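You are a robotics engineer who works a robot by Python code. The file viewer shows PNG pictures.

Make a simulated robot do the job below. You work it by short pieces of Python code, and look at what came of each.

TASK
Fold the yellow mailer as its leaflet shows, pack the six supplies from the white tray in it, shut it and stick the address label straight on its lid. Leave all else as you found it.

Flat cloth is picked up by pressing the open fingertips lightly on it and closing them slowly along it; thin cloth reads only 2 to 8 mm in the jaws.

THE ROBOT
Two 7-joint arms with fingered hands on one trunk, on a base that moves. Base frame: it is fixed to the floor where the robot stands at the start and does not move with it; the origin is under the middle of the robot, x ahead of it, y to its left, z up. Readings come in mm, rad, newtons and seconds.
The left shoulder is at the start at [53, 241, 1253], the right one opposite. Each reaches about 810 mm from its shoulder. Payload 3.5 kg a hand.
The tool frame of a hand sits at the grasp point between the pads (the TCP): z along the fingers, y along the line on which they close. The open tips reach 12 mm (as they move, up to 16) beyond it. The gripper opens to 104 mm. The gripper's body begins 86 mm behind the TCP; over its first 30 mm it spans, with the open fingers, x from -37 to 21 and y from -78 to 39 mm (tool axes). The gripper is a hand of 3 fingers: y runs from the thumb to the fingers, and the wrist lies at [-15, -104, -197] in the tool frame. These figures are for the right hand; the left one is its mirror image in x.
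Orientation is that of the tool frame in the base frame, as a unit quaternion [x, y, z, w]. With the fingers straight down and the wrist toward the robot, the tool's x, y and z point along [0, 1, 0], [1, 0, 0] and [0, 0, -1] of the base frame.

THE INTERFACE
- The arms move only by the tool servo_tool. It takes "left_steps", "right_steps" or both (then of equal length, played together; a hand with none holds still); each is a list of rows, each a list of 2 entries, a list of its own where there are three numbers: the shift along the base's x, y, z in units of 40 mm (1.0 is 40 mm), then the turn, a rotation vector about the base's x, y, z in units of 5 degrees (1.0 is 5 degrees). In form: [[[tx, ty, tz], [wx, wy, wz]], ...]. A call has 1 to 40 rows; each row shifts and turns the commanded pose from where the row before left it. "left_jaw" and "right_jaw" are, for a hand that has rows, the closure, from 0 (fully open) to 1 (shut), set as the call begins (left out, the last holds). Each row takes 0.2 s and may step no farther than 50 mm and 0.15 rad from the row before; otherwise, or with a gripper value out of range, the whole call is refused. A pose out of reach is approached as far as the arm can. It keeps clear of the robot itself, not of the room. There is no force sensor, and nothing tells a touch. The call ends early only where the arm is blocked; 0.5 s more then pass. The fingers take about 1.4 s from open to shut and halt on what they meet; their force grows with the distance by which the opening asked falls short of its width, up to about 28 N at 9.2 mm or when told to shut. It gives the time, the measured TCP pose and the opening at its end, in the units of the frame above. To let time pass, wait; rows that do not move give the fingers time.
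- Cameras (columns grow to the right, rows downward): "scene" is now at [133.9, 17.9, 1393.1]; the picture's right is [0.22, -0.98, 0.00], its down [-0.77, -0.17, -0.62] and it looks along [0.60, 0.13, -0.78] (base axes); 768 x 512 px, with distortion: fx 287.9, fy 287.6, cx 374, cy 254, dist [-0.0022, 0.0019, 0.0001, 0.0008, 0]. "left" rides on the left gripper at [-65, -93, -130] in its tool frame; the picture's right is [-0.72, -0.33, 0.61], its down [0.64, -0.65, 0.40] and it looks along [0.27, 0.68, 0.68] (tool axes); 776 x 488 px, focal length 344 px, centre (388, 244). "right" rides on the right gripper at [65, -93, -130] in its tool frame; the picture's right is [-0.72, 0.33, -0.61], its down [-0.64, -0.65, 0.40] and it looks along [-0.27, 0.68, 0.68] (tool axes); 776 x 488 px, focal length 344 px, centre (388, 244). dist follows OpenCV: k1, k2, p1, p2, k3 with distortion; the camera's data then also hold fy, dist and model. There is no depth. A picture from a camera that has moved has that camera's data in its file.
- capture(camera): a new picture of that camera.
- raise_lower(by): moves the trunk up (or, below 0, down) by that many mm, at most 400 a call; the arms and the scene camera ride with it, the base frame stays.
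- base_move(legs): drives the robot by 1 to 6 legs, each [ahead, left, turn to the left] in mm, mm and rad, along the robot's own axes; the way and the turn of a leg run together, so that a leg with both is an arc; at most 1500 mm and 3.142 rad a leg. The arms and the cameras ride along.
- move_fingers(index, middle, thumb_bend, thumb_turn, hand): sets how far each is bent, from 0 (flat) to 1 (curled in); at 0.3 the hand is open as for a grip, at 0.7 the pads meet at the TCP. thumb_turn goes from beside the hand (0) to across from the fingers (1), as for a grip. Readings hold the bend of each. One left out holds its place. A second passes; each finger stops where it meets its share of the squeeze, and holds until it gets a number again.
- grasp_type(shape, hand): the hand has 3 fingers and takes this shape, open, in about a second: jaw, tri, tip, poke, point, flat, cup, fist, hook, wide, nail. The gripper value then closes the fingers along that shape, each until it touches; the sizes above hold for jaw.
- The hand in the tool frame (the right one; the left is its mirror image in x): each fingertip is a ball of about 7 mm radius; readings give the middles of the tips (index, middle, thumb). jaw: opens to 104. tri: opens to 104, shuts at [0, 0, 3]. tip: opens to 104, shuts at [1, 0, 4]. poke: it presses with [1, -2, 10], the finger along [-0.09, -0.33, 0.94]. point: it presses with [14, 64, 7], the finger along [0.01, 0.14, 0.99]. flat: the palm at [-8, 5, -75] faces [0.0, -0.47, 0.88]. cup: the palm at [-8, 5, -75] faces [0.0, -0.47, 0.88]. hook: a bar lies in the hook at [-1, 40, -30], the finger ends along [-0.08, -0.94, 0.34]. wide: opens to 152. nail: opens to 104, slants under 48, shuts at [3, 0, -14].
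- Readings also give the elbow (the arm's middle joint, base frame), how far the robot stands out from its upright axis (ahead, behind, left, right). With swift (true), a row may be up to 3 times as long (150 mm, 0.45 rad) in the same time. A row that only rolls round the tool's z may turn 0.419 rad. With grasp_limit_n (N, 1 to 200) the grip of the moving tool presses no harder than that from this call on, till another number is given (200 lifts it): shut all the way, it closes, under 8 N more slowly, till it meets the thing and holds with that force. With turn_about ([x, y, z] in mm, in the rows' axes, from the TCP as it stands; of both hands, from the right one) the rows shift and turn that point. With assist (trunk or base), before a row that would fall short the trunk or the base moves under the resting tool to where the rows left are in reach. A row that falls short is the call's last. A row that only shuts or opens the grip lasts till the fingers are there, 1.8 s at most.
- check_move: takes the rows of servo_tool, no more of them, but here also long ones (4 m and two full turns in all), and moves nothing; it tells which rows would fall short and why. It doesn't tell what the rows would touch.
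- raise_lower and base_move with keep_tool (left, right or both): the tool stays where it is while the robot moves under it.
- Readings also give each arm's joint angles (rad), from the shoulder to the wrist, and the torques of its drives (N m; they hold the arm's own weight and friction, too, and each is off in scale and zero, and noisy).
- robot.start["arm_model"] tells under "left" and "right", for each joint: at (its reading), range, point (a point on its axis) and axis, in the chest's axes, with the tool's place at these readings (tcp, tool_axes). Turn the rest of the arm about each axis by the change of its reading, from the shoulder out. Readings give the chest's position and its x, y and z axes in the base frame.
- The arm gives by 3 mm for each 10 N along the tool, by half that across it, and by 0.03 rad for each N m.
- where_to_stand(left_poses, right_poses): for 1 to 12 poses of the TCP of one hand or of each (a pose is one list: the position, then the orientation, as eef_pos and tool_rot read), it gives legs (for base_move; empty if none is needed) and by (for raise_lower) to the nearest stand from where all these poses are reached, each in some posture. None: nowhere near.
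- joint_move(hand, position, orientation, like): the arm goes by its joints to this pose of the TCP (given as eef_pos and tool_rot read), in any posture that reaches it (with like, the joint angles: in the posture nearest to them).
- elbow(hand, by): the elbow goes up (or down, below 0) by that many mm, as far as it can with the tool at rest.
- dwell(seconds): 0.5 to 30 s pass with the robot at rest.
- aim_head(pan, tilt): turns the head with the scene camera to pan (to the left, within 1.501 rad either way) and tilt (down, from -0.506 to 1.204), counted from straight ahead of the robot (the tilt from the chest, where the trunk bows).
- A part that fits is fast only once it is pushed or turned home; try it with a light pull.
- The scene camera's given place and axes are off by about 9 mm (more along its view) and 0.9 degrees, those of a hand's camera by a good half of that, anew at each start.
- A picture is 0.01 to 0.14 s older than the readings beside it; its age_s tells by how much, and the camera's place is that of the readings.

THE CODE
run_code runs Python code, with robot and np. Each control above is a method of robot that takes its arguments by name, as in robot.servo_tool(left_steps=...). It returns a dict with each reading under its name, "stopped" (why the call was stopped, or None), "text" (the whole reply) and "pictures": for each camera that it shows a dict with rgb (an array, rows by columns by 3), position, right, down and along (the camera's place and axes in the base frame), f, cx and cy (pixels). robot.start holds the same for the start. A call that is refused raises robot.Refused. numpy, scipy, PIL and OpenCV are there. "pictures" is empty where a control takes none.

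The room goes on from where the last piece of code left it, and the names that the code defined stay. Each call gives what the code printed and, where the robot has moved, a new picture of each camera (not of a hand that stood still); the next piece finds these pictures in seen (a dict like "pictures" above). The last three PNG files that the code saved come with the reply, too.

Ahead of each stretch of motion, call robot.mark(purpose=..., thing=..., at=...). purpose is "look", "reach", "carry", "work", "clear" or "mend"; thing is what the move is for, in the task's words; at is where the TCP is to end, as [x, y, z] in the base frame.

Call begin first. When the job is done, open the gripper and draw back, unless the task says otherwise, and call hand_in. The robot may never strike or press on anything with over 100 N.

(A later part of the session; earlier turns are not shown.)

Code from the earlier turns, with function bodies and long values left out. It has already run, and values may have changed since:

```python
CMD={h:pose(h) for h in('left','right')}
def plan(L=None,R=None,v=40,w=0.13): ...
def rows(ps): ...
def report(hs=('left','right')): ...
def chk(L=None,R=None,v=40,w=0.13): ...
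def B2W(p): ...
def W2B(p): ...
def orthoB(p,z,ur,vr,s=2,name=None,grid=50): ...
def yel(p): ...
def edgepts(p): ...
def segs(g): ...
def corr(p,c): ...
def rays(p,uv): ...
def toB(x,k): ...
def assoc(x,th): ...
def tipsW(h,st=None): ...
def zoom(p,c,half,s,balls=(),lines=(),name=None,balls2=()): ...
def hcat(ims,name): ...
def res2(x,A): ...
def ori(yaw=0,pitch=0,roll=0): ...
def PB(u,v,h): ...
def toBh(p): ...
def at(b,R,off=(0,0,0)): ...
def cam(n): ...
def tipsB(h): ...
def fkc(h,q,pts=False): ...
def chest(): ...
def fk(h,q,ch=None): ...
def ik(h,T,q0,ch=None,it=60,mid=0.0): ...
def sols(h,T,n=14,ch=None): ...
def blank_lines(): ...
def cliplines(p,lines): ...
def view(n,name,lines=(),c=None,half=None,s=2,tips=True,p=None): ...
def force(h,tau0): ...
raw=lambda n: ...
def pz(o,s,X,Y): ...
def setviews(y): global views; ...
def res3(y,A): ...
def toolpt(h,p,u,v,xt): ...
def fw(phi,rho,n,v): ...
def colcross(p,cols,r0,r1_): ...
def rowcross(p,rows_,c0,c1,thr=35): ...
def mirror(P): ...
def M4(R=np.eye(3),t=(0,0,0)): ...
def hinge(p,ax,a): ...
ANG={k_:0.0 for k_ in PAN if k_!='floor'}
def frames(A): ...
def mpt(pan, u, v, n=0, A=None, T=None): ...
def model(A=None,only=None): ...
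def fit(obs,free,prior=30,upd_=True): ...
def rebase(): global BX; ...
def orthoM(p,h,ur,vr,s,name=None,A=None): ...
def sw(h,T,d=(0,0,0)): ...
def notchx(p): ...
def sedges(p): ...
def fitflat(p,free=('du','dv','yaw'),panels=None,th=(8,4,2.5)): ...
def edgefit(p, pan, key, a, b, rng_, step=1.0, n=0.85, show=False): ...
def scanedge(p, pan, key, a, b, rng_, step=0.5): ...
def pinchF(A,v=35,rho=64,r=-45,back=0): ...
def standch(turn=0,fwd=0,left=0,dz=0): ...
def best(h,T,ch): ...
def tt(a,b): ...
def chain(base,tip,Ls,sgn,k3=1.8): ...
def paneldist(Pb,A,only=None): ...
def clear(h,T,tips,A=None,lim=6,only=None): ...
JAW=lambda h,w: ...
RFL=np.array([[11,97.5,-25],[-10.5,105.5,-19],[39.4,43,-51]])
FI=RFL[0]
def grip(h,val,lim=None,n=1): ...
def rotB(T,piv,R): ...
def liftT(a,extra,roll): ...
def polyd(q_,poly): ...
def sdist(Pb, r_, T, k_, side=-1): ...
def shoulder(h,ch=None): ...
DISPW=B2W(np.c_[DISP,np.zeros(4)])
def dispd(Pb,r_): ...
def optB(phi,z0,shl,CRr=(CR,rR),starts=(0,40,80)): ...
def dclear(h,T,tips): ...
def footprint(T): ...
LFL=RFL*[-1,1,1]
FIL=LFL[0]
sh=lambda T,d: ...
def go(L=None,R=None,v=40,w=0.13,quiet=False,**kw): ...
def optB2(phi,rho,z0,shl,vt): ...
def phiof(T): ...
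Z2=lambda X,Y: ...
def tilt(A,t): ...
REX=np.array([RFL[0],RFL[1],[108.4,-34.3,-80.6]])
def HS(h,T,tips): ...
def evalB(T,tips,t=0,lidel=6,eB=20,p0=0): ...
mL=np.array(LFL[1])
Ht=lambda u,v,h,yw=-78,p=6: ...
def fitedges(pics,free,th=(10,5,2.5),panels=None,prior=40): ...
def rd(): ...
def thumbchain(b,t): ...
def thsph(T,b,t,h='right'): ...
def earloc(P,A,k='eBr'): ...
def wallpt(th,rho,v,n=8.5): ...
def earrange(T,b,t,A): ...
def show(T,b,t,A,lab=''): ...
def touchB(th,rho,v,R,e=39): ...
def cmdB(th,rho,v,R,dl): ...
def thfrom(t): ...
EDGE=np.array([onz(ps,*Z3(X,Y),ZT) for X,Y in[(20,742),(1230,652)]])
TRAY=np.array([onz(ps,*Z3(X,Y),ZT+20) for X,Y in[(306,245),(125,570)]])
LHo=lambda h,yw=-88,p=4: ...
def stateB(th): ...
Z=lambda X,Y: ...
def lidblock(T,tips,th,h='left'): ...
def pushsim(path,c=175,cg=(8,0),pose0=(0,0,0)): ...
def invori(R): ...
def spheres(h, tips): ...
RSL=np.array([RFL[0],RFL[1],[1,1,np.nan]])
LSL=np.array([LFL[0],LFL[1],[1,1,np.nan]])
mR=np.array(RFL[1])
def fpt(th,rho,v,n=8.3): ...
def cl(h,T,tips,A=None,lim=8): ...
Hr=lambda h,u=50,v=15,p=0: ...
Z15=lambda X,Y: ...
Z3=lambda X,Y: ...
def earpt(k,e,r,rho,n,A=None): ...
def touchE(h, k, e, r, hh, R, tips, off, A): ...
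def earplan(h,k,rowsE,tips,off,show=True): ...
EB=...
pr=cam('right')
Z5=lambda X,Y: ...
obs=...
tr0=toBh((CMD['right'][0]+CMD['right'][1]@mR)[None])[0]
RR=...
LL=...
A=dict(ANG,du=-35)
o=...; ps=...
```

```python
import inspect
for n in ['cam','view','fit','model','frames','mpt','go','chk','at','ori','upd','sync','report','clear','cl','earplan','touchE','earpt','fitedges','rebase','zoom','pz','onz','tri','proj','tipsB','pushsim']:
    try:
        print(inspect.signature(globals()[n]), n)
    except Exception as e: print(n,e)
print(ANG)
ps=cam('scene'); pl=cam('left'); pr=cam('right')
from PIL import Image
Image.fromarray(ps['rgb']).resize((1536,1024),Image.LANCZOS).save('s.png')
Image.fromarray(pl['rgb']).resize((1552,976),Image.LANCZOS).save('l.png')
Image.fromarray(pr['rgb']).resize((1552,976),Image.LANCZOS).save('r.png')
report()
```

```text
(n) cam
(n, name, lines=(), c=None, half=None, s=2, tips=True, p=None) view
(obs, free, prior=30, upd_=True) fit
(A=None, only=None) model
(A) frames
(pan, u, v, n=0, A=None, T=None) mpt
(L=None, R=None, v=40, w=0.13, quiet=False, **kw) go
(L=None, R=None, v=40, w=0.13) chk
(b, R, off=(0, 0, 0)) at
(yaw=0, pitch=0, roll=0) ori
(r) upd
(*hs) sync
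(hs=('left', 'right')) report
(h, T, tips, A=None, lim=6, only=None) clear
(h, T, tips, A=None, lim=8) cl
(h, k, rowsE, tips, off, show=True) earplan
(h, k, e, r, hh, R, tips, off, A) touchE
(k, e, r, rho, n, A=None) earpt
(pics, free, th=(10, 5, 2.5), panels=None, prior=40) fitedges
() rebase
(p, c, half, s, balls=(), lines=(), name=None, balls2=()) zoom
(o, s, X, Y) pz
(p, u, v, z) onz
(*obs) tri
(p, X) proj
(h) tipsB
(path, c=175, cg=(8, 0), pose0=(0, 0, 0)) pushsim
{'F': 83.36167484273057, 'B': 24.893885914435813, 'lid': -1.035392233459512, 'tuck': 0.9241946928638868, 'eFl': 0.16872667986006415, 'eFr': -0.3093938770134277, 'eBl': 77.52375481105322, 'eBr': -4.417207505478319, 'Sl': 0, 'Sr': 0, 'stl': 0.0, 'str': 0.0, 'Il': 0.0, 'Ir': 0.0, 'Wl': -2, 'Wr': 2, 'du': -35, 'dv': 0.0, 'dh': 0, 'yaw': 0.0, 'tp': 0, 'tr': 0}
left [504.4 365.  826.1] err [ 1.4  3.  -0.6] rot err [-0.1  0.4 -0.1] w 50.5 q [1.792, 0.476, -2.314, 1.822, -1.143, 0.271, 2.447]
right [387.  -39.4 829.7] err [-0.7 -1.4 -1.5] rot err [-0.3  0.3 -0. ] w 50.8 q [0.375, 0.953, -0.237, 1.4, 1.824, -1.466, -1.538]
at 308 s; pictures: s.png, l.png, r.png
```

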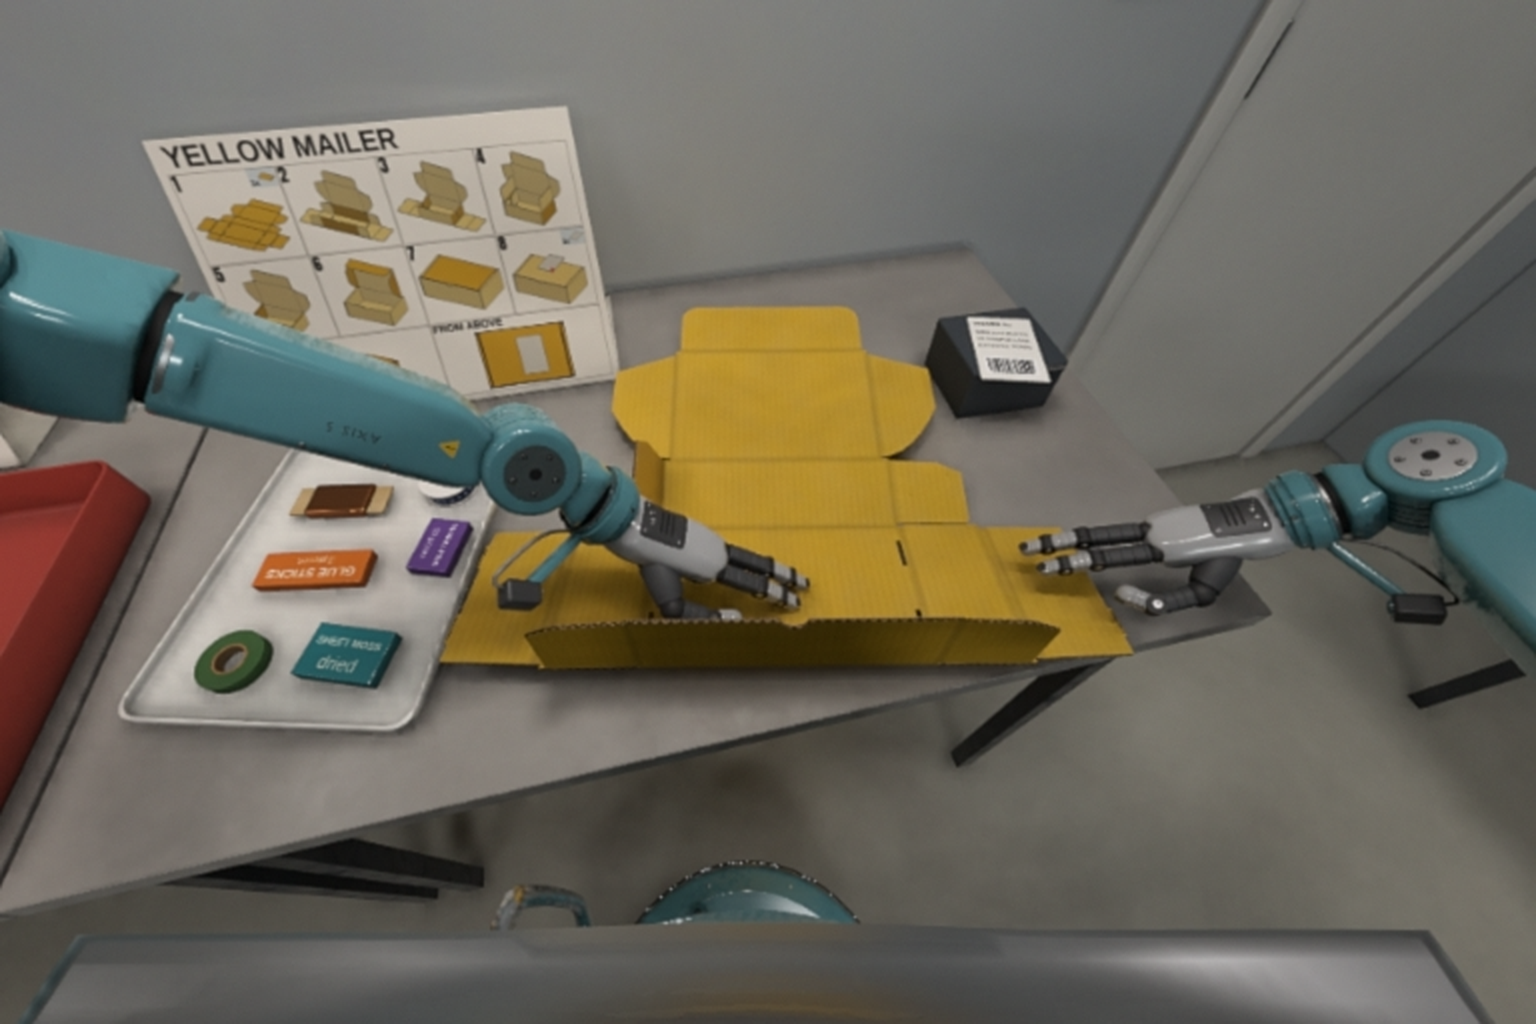

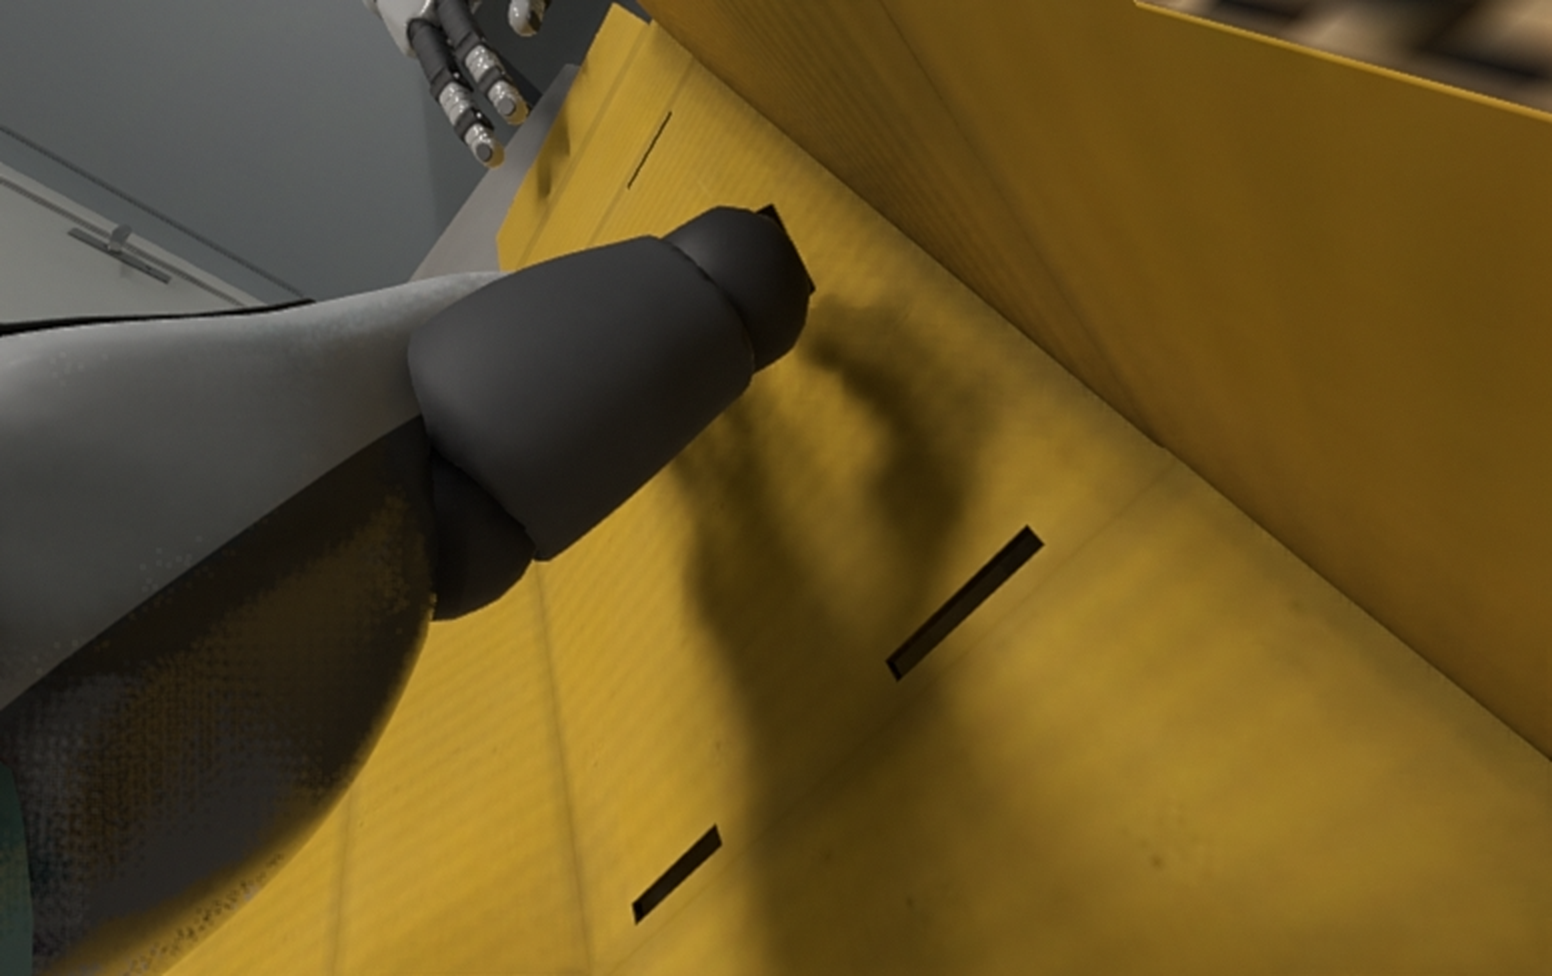

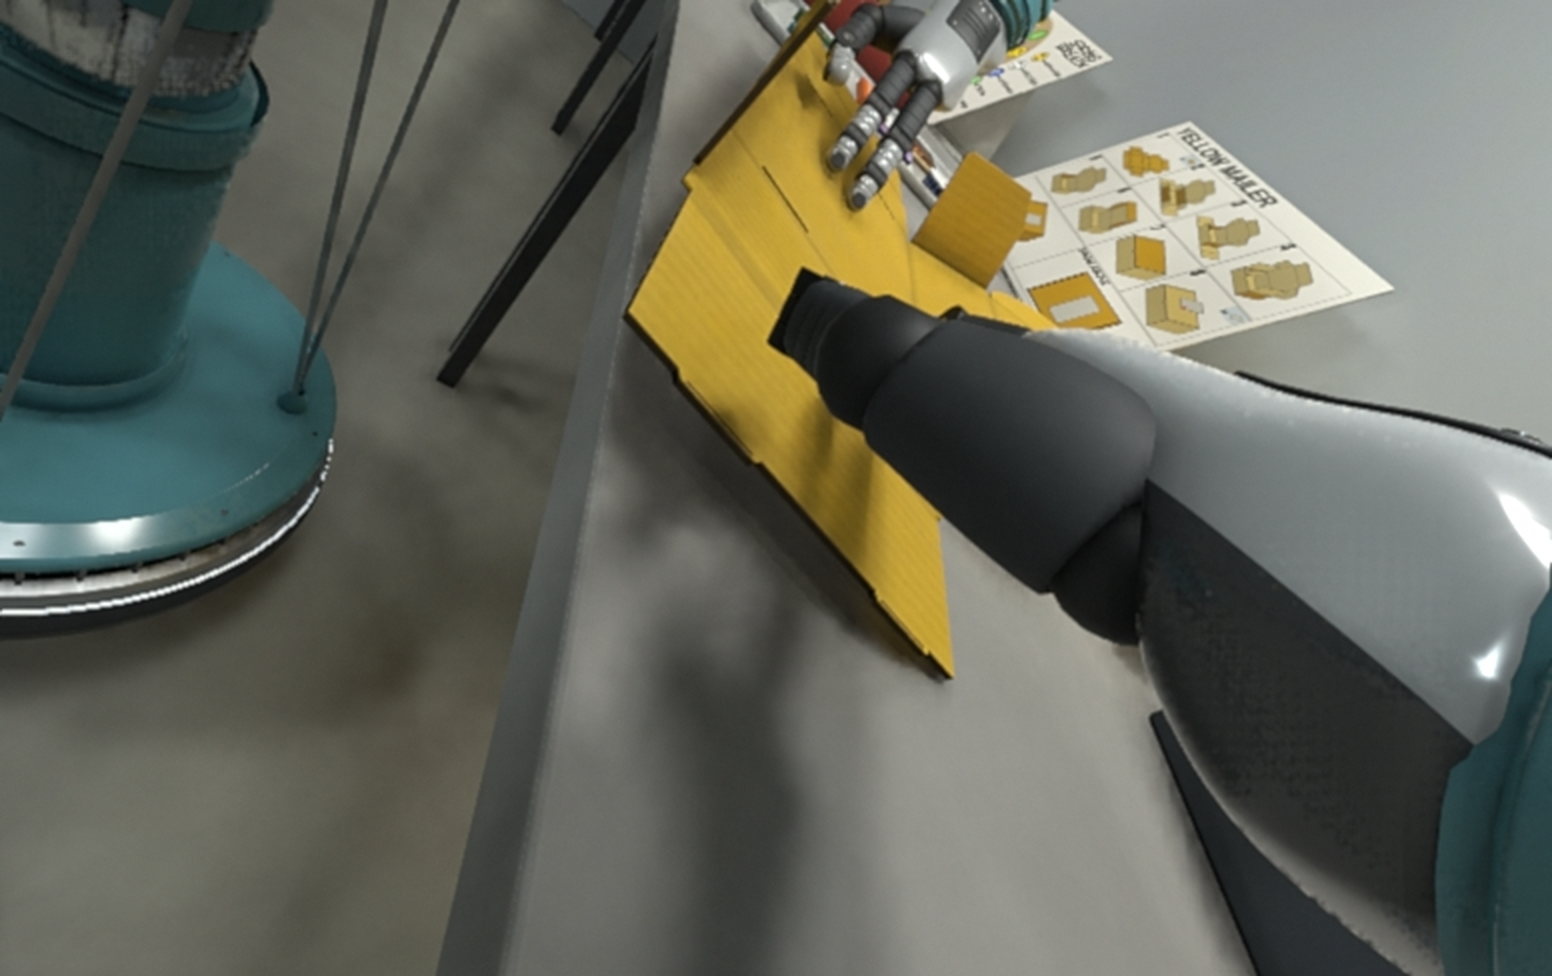

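```python
import inspect
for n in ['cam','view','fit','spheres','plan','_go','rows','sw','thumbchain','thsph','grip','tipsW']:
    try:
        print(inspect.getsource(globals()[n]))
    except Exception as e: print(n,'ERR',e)
print('FI',FI,'FIL',FIL,'mR',mR,'mL',mL,'RFL',RFL,'LFL',LFL,'REX',REX,'RSL',RSL,'LSL',LSL)
print(Z2, Z15)
print(tipsB('left'),tipsB('right'))
```

```text
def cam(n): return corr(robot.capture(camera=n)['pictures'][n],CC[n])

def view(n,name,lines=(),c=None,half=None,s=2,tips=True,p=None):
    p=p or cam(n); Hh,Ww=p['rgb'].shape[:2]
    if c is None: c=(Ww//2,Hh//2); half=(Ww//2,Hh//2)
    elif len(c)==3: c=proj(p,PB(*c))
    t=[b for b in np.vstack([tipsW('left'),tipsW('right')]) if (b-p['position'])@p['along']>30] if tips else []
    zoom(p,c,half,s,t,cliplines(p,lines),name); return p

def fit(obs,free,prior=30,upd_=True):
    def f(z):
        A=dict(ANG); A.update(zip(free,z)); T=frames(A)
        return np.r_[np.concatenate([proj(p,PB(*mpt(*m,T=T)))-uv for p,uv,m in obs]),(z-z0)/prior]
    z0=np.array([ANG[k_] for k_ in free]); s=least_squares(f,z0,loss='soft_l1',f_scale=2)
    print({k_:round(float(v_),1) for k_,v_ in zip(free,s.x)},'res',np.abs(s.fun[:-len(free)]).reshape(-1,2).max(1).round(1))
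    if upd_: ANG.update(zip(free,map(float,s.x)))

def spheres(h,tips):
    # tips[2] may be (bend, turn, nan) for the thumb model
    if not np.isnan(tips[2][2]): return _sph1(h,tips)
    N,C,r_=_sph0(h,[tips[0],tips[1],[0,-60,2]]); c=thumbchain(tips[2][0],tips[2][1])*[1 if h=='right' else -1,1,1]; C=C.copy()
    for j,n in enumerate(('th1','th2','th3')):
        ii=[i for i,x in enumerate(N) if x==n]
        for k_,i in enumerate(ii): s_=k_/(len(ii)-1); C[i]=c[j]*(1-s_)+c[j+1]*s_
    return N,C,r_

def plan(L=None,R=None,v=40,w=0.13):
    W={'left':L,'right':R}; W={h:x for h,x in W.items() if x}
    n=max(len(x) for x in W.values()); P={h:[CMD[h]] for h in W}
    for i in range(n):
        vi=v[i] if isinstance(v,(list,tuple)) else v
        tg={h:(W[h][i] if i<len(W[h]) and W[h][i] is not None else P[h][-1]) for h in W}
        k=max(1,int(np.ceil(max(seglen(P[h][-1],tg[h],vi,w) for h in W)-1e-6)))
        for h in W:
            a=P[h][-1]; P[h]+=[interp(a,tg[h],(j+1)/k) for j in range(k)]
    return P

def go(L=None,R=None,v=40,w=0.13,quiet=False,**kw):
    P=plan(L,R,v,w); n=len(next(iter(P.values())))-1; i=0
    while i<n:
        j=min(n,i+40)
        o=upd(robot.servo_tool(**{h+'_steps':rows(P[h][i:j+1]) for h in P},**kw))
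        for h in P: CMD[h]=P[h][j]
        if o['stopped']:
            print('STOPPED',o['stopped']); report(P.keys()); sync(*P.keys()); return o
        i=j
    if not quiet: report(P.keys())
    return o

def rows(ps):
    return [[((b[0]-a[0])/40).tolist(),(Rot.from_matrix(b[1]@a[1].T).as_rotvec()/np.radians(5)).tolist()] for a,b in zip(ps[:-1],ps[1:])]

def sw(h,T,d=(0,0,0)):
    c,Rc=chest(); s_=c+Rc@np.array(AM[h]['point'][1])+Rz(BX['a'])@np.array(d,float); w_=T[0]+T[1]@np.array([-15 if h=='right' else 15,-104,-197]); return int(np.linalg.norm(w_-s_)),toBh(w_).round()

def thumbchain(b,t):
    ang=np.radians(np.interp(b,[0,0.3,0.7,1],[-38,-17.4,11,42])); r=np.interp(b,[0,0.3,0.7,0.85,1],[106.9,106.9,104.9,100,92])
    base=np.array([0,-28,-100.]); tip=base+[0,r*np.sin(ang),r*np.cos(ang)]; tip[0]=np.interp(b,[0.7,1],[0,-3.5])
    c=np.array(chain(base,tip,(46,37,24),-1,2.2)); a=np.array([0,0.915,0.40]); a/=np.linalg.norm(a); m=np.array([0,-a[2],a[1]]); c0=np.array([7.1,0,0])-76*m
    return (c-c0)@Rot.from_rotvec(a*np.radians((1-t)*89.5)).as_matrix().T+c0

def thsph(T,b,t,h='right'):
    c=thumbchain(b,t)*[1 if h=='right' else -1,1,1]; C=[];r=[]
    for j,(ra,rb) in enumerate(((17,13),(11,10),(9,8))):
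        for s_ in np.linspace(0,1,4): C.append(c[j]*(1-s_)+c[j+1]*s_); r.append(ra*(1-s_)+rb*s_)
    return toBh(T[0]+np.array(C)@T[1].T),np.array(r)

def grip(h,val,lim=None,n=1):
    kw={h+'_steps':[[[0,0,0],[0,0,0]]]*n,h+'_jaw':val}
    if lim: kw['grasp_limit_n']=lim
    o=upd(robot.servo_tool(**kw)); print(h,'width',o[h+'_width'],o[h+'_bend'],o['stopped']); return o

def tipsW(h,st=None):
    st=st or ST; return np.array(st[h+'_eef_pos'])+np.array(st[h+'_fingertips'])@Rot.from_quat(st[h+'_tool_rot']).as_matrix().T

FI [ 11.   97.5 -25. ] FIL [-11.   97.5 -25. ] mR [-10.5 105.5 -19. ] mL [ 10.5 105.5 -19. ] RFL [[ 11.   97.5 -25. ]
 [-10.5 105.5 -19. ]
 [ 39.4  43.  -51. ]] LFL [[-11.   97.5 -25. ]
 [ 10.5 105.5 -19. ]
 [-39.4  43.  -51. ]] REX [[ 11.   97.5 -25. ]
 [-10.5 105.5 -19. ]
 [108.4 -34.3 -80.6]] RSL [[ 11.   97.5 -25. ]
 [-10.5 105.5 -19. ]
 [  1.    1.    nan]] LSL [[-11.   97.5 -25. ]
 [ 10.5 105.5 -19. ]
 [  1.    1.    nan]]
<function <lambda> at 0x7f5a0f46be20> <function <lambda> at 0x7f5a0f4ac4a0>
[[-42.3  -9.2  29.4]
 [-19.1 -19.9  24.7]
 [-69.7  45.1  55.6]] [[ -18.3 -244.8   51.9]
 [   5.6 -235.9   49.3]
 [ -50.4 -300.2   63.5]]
at 308 s; pictures: none, as the robot has not moved
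```

```python
z=lambda X,Y:(X/2-0.5,Y/2-0.5)
obs=[(pr,z(627,316),('Ir',-79,-302)),(pr,z(953,678),('Ir',79,-302)),(pr,z(684,180),('Sr',-86,-215)),
(pl,z(1027,527),('floor',-62,122)),(pl,z(1043,545),('floor',-62,126.3)),(pl,z(897,681),('floor',-27.5,126.3)),(pl,z(886,662),('floor',-27.5,122)),
(pl,z(716,826),('floor',27.5,122)),(pl,z(721,843),('floor',27.5,126.3)),(pl,z(636,925),('floor',62,126.3)),(pl,z(633,906),('floor',62,122)),
(ps,z(1131,655),('Ir',-79,-302)),(ps,z(1061,528),('Ir',79,-302)),(ps,z(441,661),('Il',-79,302)),(ps,z(494,534),('Il',79,302)),
(ps,z(541,668),('eFl',-87.5,204)),(ps,z(526,634),('eFl',-149,208)),(ps,z(1060,629),('eFr',-149,-208)),(ps,z(796,626),('F',-157,0)),
(ps,z(681,351),('lid',332,120)),(ps,z(864,351),('lid',332,-120)),(ps,z(891,459),('B',168,-128)),(ps,z(961,473),('eBr',149,-208)),(ps,z(969,522),('eBr',88,-207))]
ANG['du']=-5
fit(obs,['du','dv','dh','yaw','tp','tr','B','lid','F'],prior=100)
view('scene','s.png',model(),c=(400,240),half=(230,130),s=3.3,p=ps)
view('right','r.png',model(),p=pr)
view('left','l.png',model(),p=pl)
```

```text
{'du': -21.2, 'dv': -5.5, 'dh': 1.4, 'yaw': 0.9, 'tp': 11.5, 'tr': 0.1, 'B': 26.7, 'lid': -8.7, 'F': 82.3} res [1.  3.8 0.6 0.5 0.2 0.5 0.2 0.2 1.7 0.8 0.4 2.1 0.4 2.  1.2 5.6 0.1 1.3 0.3 1.7 1.3 0.8 0.6 1.6]
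at 308 s; pictures: s.png, r.png, l.png
```

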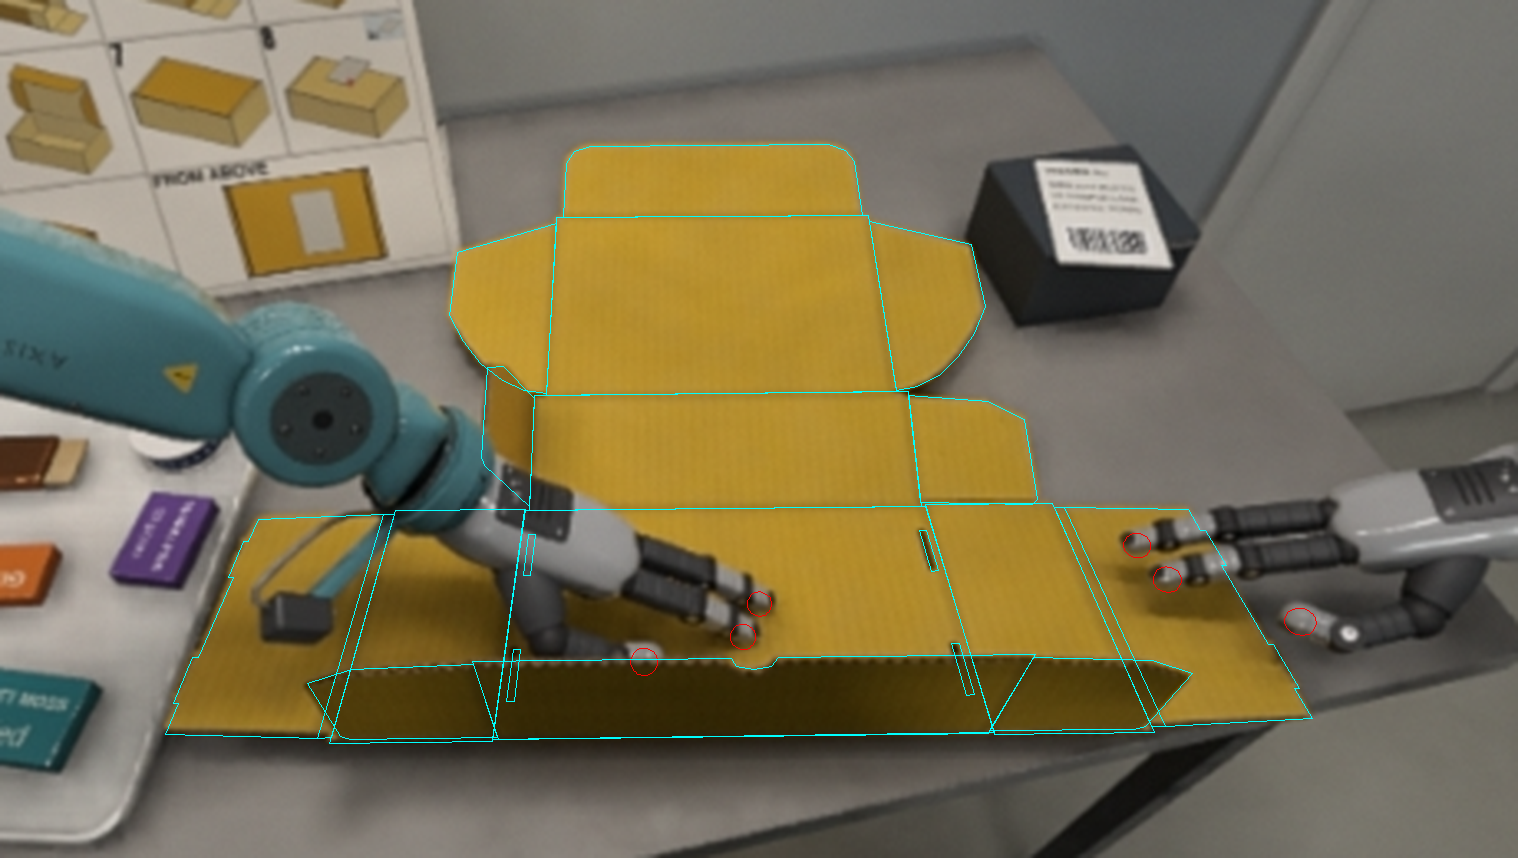

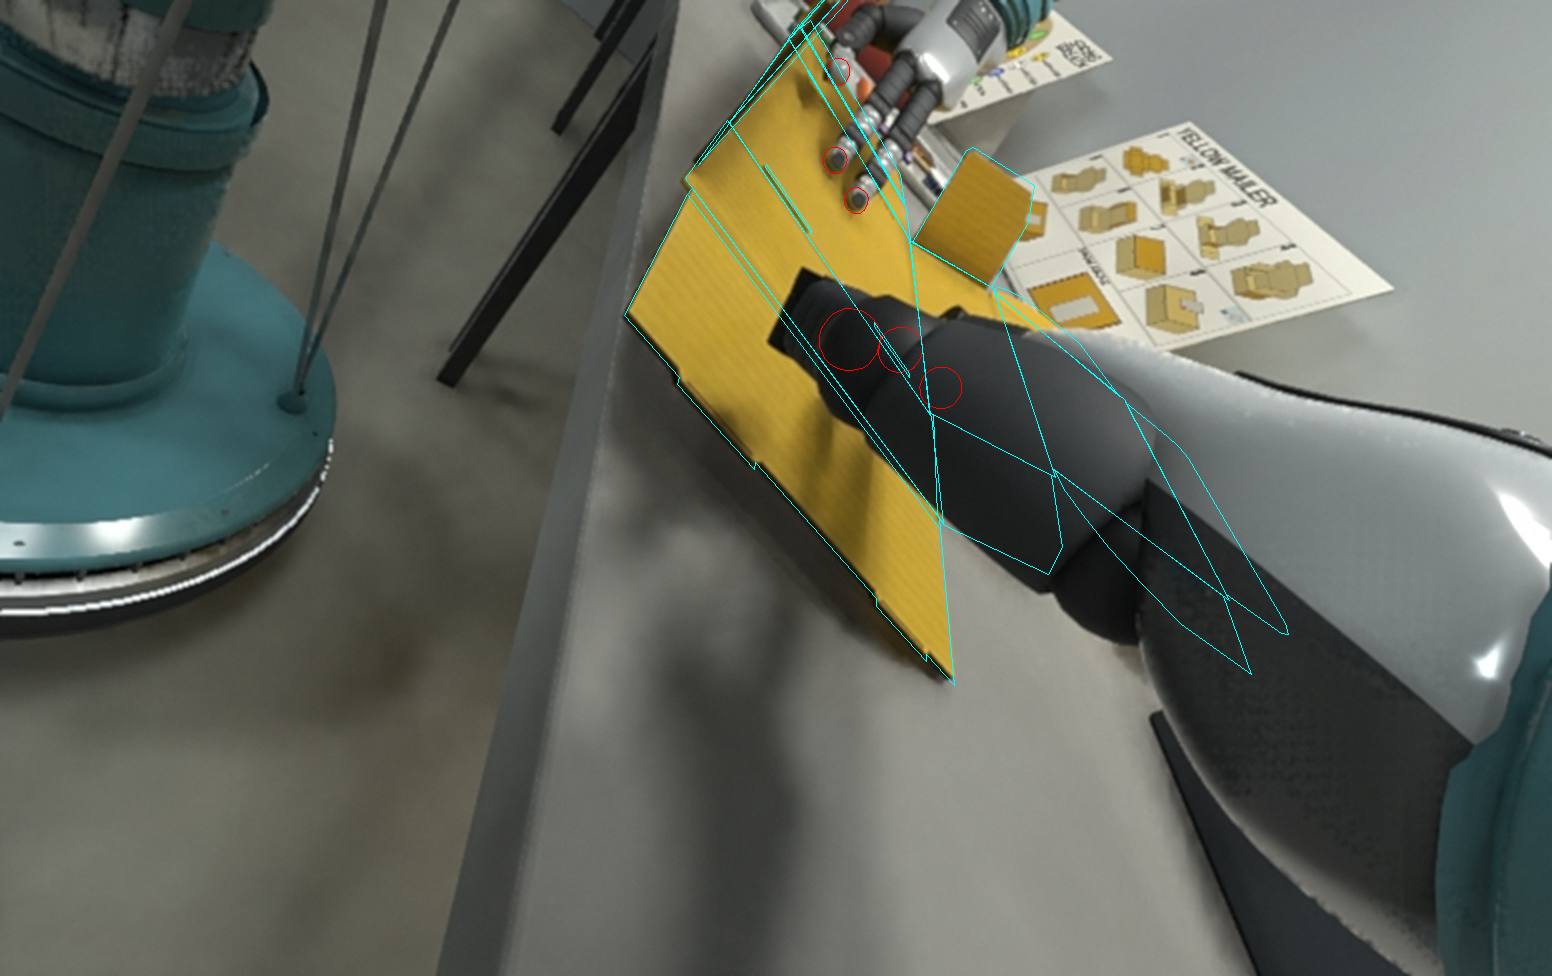

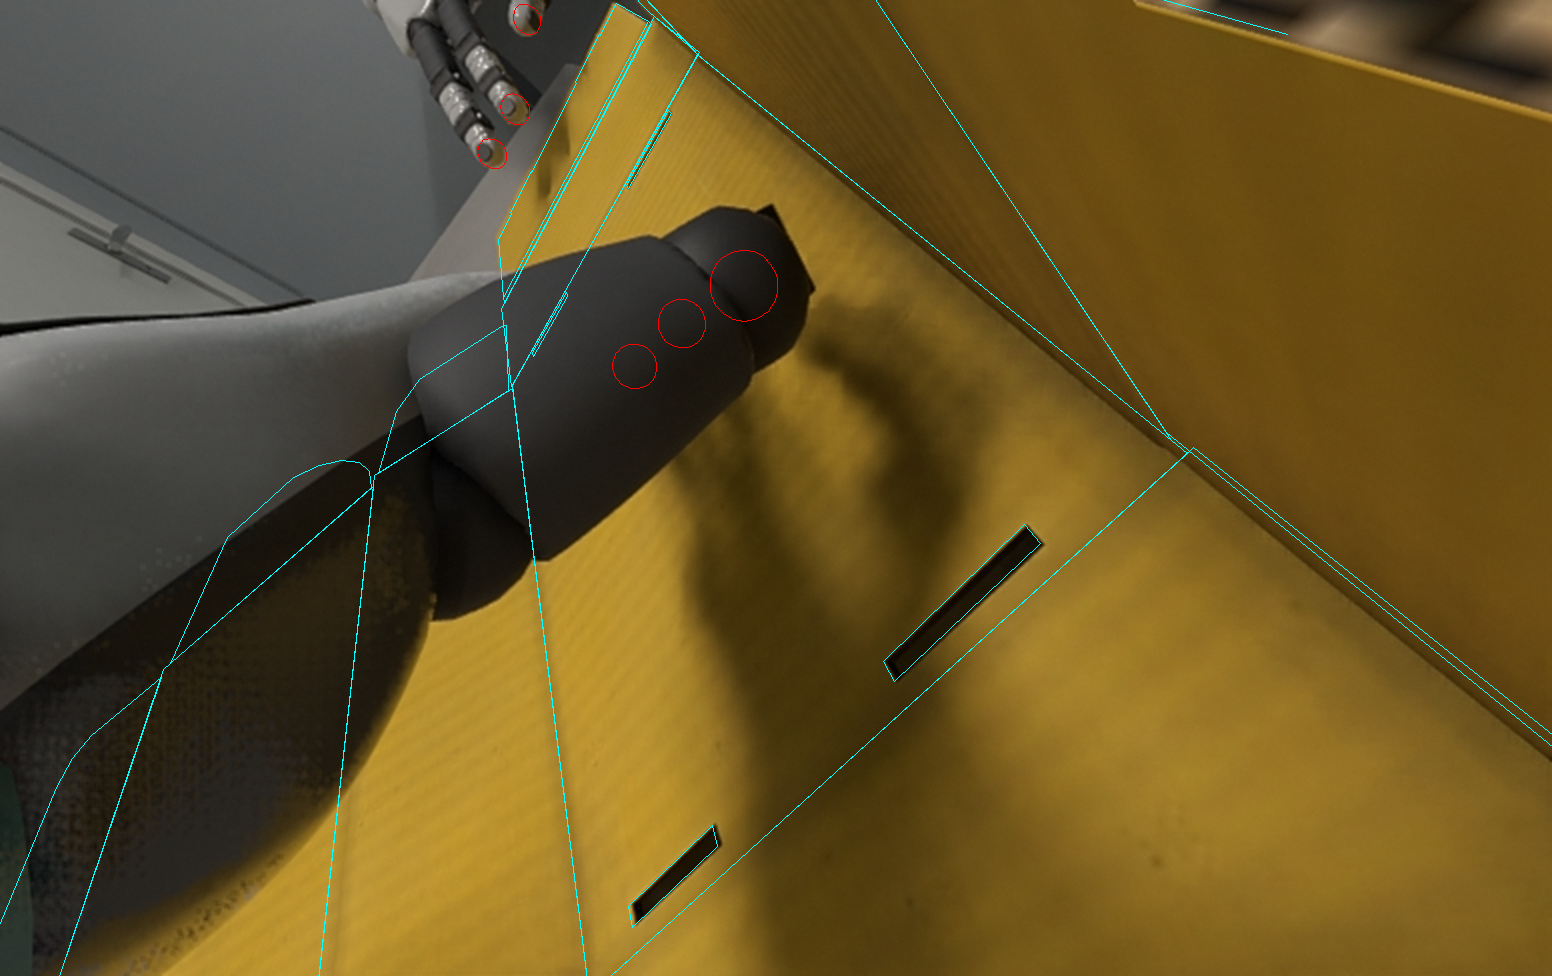

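```python
fit(obs+[(pr,z(976,152),('eBl',91,208)),(pr,z(1028,194),('eBl',149,208))],['du','dv','dh','yaw','tp','tr','B','lid','F','eBl'],prior=100)
rebase()
print(toBh(EDGE),toBh(TRAY),toBh(DISPW).round())
for n in ['EB','EF']:
    try: print(n,globals()[n])
    except Exception as e: print(e)
A0=dict(ANG,tp=0,dh=0,tr=0)
for uv in[(15,-25),(0,-25),(5,-40),(15,0)]:
    T=at((*uv,5),ori(-90,0),mL); print(uv,cl('left',T,LFL,dict(A0,B=92,lid=-3),25),sw('left',T))
```

```text
{'du': -21.2, 'dv': -5.6, 'dh': 1.4, 'yaw': 0.9, 'tp': 11.4, 'tr': 0.1, 'B': 22.8, 'lid': -3.1, 'F': 82.4, 'eBl': 68.6} res [1.  3.8 0.6 0.4 0.2 0.4 0.2 0.3 1.7 0.7 0.5 2.2 0.4 2.1 1.2 5.6 0.2 1.3 0.3 1.7 1.3 0.8 1.6 1.7 1.1 0.9]
{'o': array([484.18, 274.46,   0.  ]), 'a': np.float64(-17.217531960213183)}
[[-189.32  335.59    0.  ]
 [ -50.94 -341.02    0.  ]] [[175.49 302.13  20.  ]
 [-94.43 313.01  20.  ]] [[ 214. -230. -822.]
 [ 232. -350. -822.]
 [ 380. -315. -822.]
 [ 356. -201. -822.]]
EB [(-9.5, 78.5, 66, 22, -85, 2, -5), (2, 88, 64, 22, -90, 3, 3), (30, 91, 62, 22, -95, 4, 4), (60, 91, 60, 22, -96, 4, 4), (90, 90, 58, 22, -92, 3, 4), (118, 86, 58, 19, -90, 2, 4), (141, 80, 58, 15, -90, 2, 4)]
EF [(0, 81, 64, 22, -82, 3, -6), (4, 92, 62, 22, -82, 3, 3), (30, 91, 60, 22, -84, 3, 4), (60, 91, 58, 22, -86, 3, 4), (90, 90, 58, 22, -88, 3, 4), (118, 85, 58, 22, -90, 2, 4), (141, 77, 58, 21, -90, 2, 4)]
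(15, -25) {'floor': ('mid3', -4.0), 'Wl': ('wrist', 20.1), 'table': ('mid3', -2.3)} (419, array([ 20., 184., 183.]))
(0, -25) {'floor': ('mid3', -4.0), 'F': ('th2', 19.4), 'table': ('mid3', -2.3)} (407, array([  4., 184., 183.]))
(5, -40) {'floor': ('mid3', -4.0), 'F': ('th2', 24.3), 'table': ('mid3', -2.3)} (415, array([  9., 169., 183.]))
(15, 0) {'floor': ('mid3', -4.0), 'eBl': ('palm', 18.3), 'Wl': ('wrist', 22.7), 'table': ('mid3', -2.3)} (414, array([ 19., 209., 183.]))
at 308 s; pictures: none, as the robot has not moved
```

```python
ANG.update(tp=0.,tr=0.,dh=0.)
def touchP(h,k,A,r,rho,R,tips,off,lead=0):
    e=A[k]
    for n in np.arange(45,-10,-0.5):
        b=earpt(k,e,r,rho,n,A); T=at(b,R,off); N,Pb,r_=HS(h,T,tips); kk=np.array([x[:3] in('idx','mid') for x in N]); d=paneldist(Pb[kk],A,[k])[k]-r_[kk]
        if d.min()<0: break
    return earpt(k,e,r,rho,n-lead,A),str(N[kk][d.argmin()])
for p in(18,22,25):
  for u in(138,145):
    T=at((u,-190,12),ori(76,p),FI); print(p,u,cl('right',T,RFL,ANG,10),dclear('right',T,RFL),sw('right',T), HS('right',T,RFL)[1][[10,21]].round())
for th,rho,yw,p in[(35,60,78,20),(50,57,80,15),(65,50,82,9),(78,38,85,4)]:
    A=dict(ANG,B=th,eBr=-3); b,who=touchP('right','eBr',A,62,rho,ori(yw,p),RFL,FI); T=at(b,ori(yw,p),FI); print(th,b.round(),who,cl('right',T,RFL,A,12),dclear('right',T,RFL),sw('right',T)[0])
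EBr=[(e,th,r,hh,-yw,p,dl) for e,th,r,hh,yw,p,dl in EB[1:]]
W=earplan('right','eBr',EBr,RFL,FI)
```

```text
18 138 {'eBr': ('idx3', -7.1), 'Ir': ('th2', 8.1), 'table': ('mid3', 1.5)} ('mid1', 53.4) (570, array([ 104., -434.,  113.])) [[ 138. -190.   12.]
 [ 161. -186.    9.]]
18 145 {'eBr': ('idx3', -7.2), 'Ir': ('th2', 9.9), 'table': ('mid3', 1.5)} ('mid1', 46.5) (576, array([ 111., -434.,  113.])) [[ 145. -190.   12.]
 [ 168. -186.    9.]]
22 138 {'eBr': ('idx3', -7.4), 'Ir': ('th2', 2.5)} ('mid1', 53.6) (580, array([ 102., -440.,   96.])) [[ 138. -190.   12.]
 [ 161. -186.    9.]]
22 145 {'eBr': ('idx3', -6.9), 'Ir': ('th2', 5.0)} ('mid1', 46.7) (585, array([ 109., -440.,   96.])) [[ 145. -190.   12.]
 [ 168. -186.    9.]]
25 138 {'eBr': ('idx3', -7.7), 'Ir': ('th2', -1.6), 'table': ('th2', -0.1)} ('mid1', 53.8) (587, array([ 101., -444.,   83.])) [[ 138. -190.   12.]
 [ 161. -186.   10.]]
25 145 {'eBr': ('idx3', -6.6), 'Ir': ('th2', 1.6), 'table': ('th2', -0.1)} ('mid1', 46.8) (593, array([ 108., -444.,   83.])) [[ 145. -190.   12.]
 [ 168. -186.   10.]]
35 [ 151. -188.   11.] idx2 {'eBr': ('idx2', -0.2), 'Ir': ('th2', 11.5), 'table': ('mid3', 0.7)} ('mid1', 40.5) 592
50 [ 141. -188.   28.] idx2 {'eBr': ('idx2', -0.1)} ('mid1', 49.2) 572
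65 [ 126. -188.   36.] idx2 {'eBr': ('idx2', -0.2)} ('mid1', 62.2) 551
78 [ 112. -188.   34.] idx2 {'eBr': ('idx2', -0.4)} ('mid1', 75.3) 539
2 [  89. -191.   22.] idx2 {'eBr': ('idx2', -0.0)} 538
30 [  56. -183.   22.] idx3 {'eBr': ('idx3', -0.1), 'Sr': ('mid3', 7.6)} 524
60 [  34. -160.   22.] idx3 {'eBr': ('idx3', -0.1), 'Sr': ('mid3', 7.6)} 500
90 [  26. -140.   22.] mid3 {'floor': ('mid3', 8.2), 'eBr': ('mid3', -0.2), 'Sr': ('mid3', 7.4)} 472
118 [  25. -119.   19.] mid3 {'floor': ('mid3', 4.3), 'eBr': ('mid3', -0.4)} 458
141 [  30. -100.   15.] mid3 {'floor': ('mid3', 0.3), 'eBr': ('mid3', -0.2)} 459
at 308 s; pictures: none, as the robot has not moved
```

```python
print(toBh(CMD['left'][0]+CMD['left'][1]@mL),invori(CMD['left'][1]))
Lp=[at((5,-20,4),ori(-90.9,0),mL),at((5,-20,-13),ori(-90.9,0),mL)]
Rp=[at((85,-232,42),ori(76,15),FI),at((141,-219,12.5),ori(72,17),FI)]
for T in Rp: print(cl('right',T,RFL,ANG,12),dclear('right',T,RFL),sw('right',T))
o=chk(Lp,Rp,v=30)
if 'every row' in o['text']:
    robot.mark(purpose='reach',thing='right back ear of the mailer',at=Rp[-1][0].tolist())
    go(Lp,Rp,v=30)
    print(tipsB('left'),tipsB('right'))
    ps=view('scene','s.png',model(),c=(400,240),half=(230,130),s=3.3)
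    pr=view('right','r.png',model())
```

```text
[  0.94 -16.44  24.  ] (np.float64(-90.9), np.float64(-0.0), np.float64(0.0))
{} ('mid3', 99.0) (528, array([  52., -470.,  156.]))
{'eBr': ('idx3', 5.7), 'Ir': ('th2', 9.9), 'table': ('mid3', 1.8)} ('mid3', 44.4) (568, array([  91., -458.,  118.]))
every row is in reach
left fingertips at the last pose, as now bent (base frame): [[466.0, 270.0, 815.0], [485.0, 254.0, 809.0], [456.0, 330.0, 840.0]]
right fingertips at the last pose, as now bent (base frame): [[552.0, 23.0, 834.0], [577.0, 19.0, 832.0], [497.0, -10.0, 841.0]]
left [506.9 355.6 798.1] err [ 1.  -1.8  8.4] rot err [-3.2  0.5 -0.2] w 51.0 q [1.649, 0.49, -2.243, 1.735, -1.131, 0.258, 2.327]
right [513.7 -52.4 781.8] err [0.2 0.6 0. ] rot err [-0.2  0.2  0.3] w 50.7 q [0.857, 0.593, -0.372, 0.628, 1.656, -1.424, -1.747]
[[-14.8 -10.3   6.1]
 [  6.6 -25.2   6.4]
 [-43.1  46.   27.8]] [[ 139.5 -219.6   11.8]
 [ 164.7 -215.6   10.2]
 [  96.6 -268.2   18. ]]
at 310 s; pictures: scene, right, left, s.png, r.png
```

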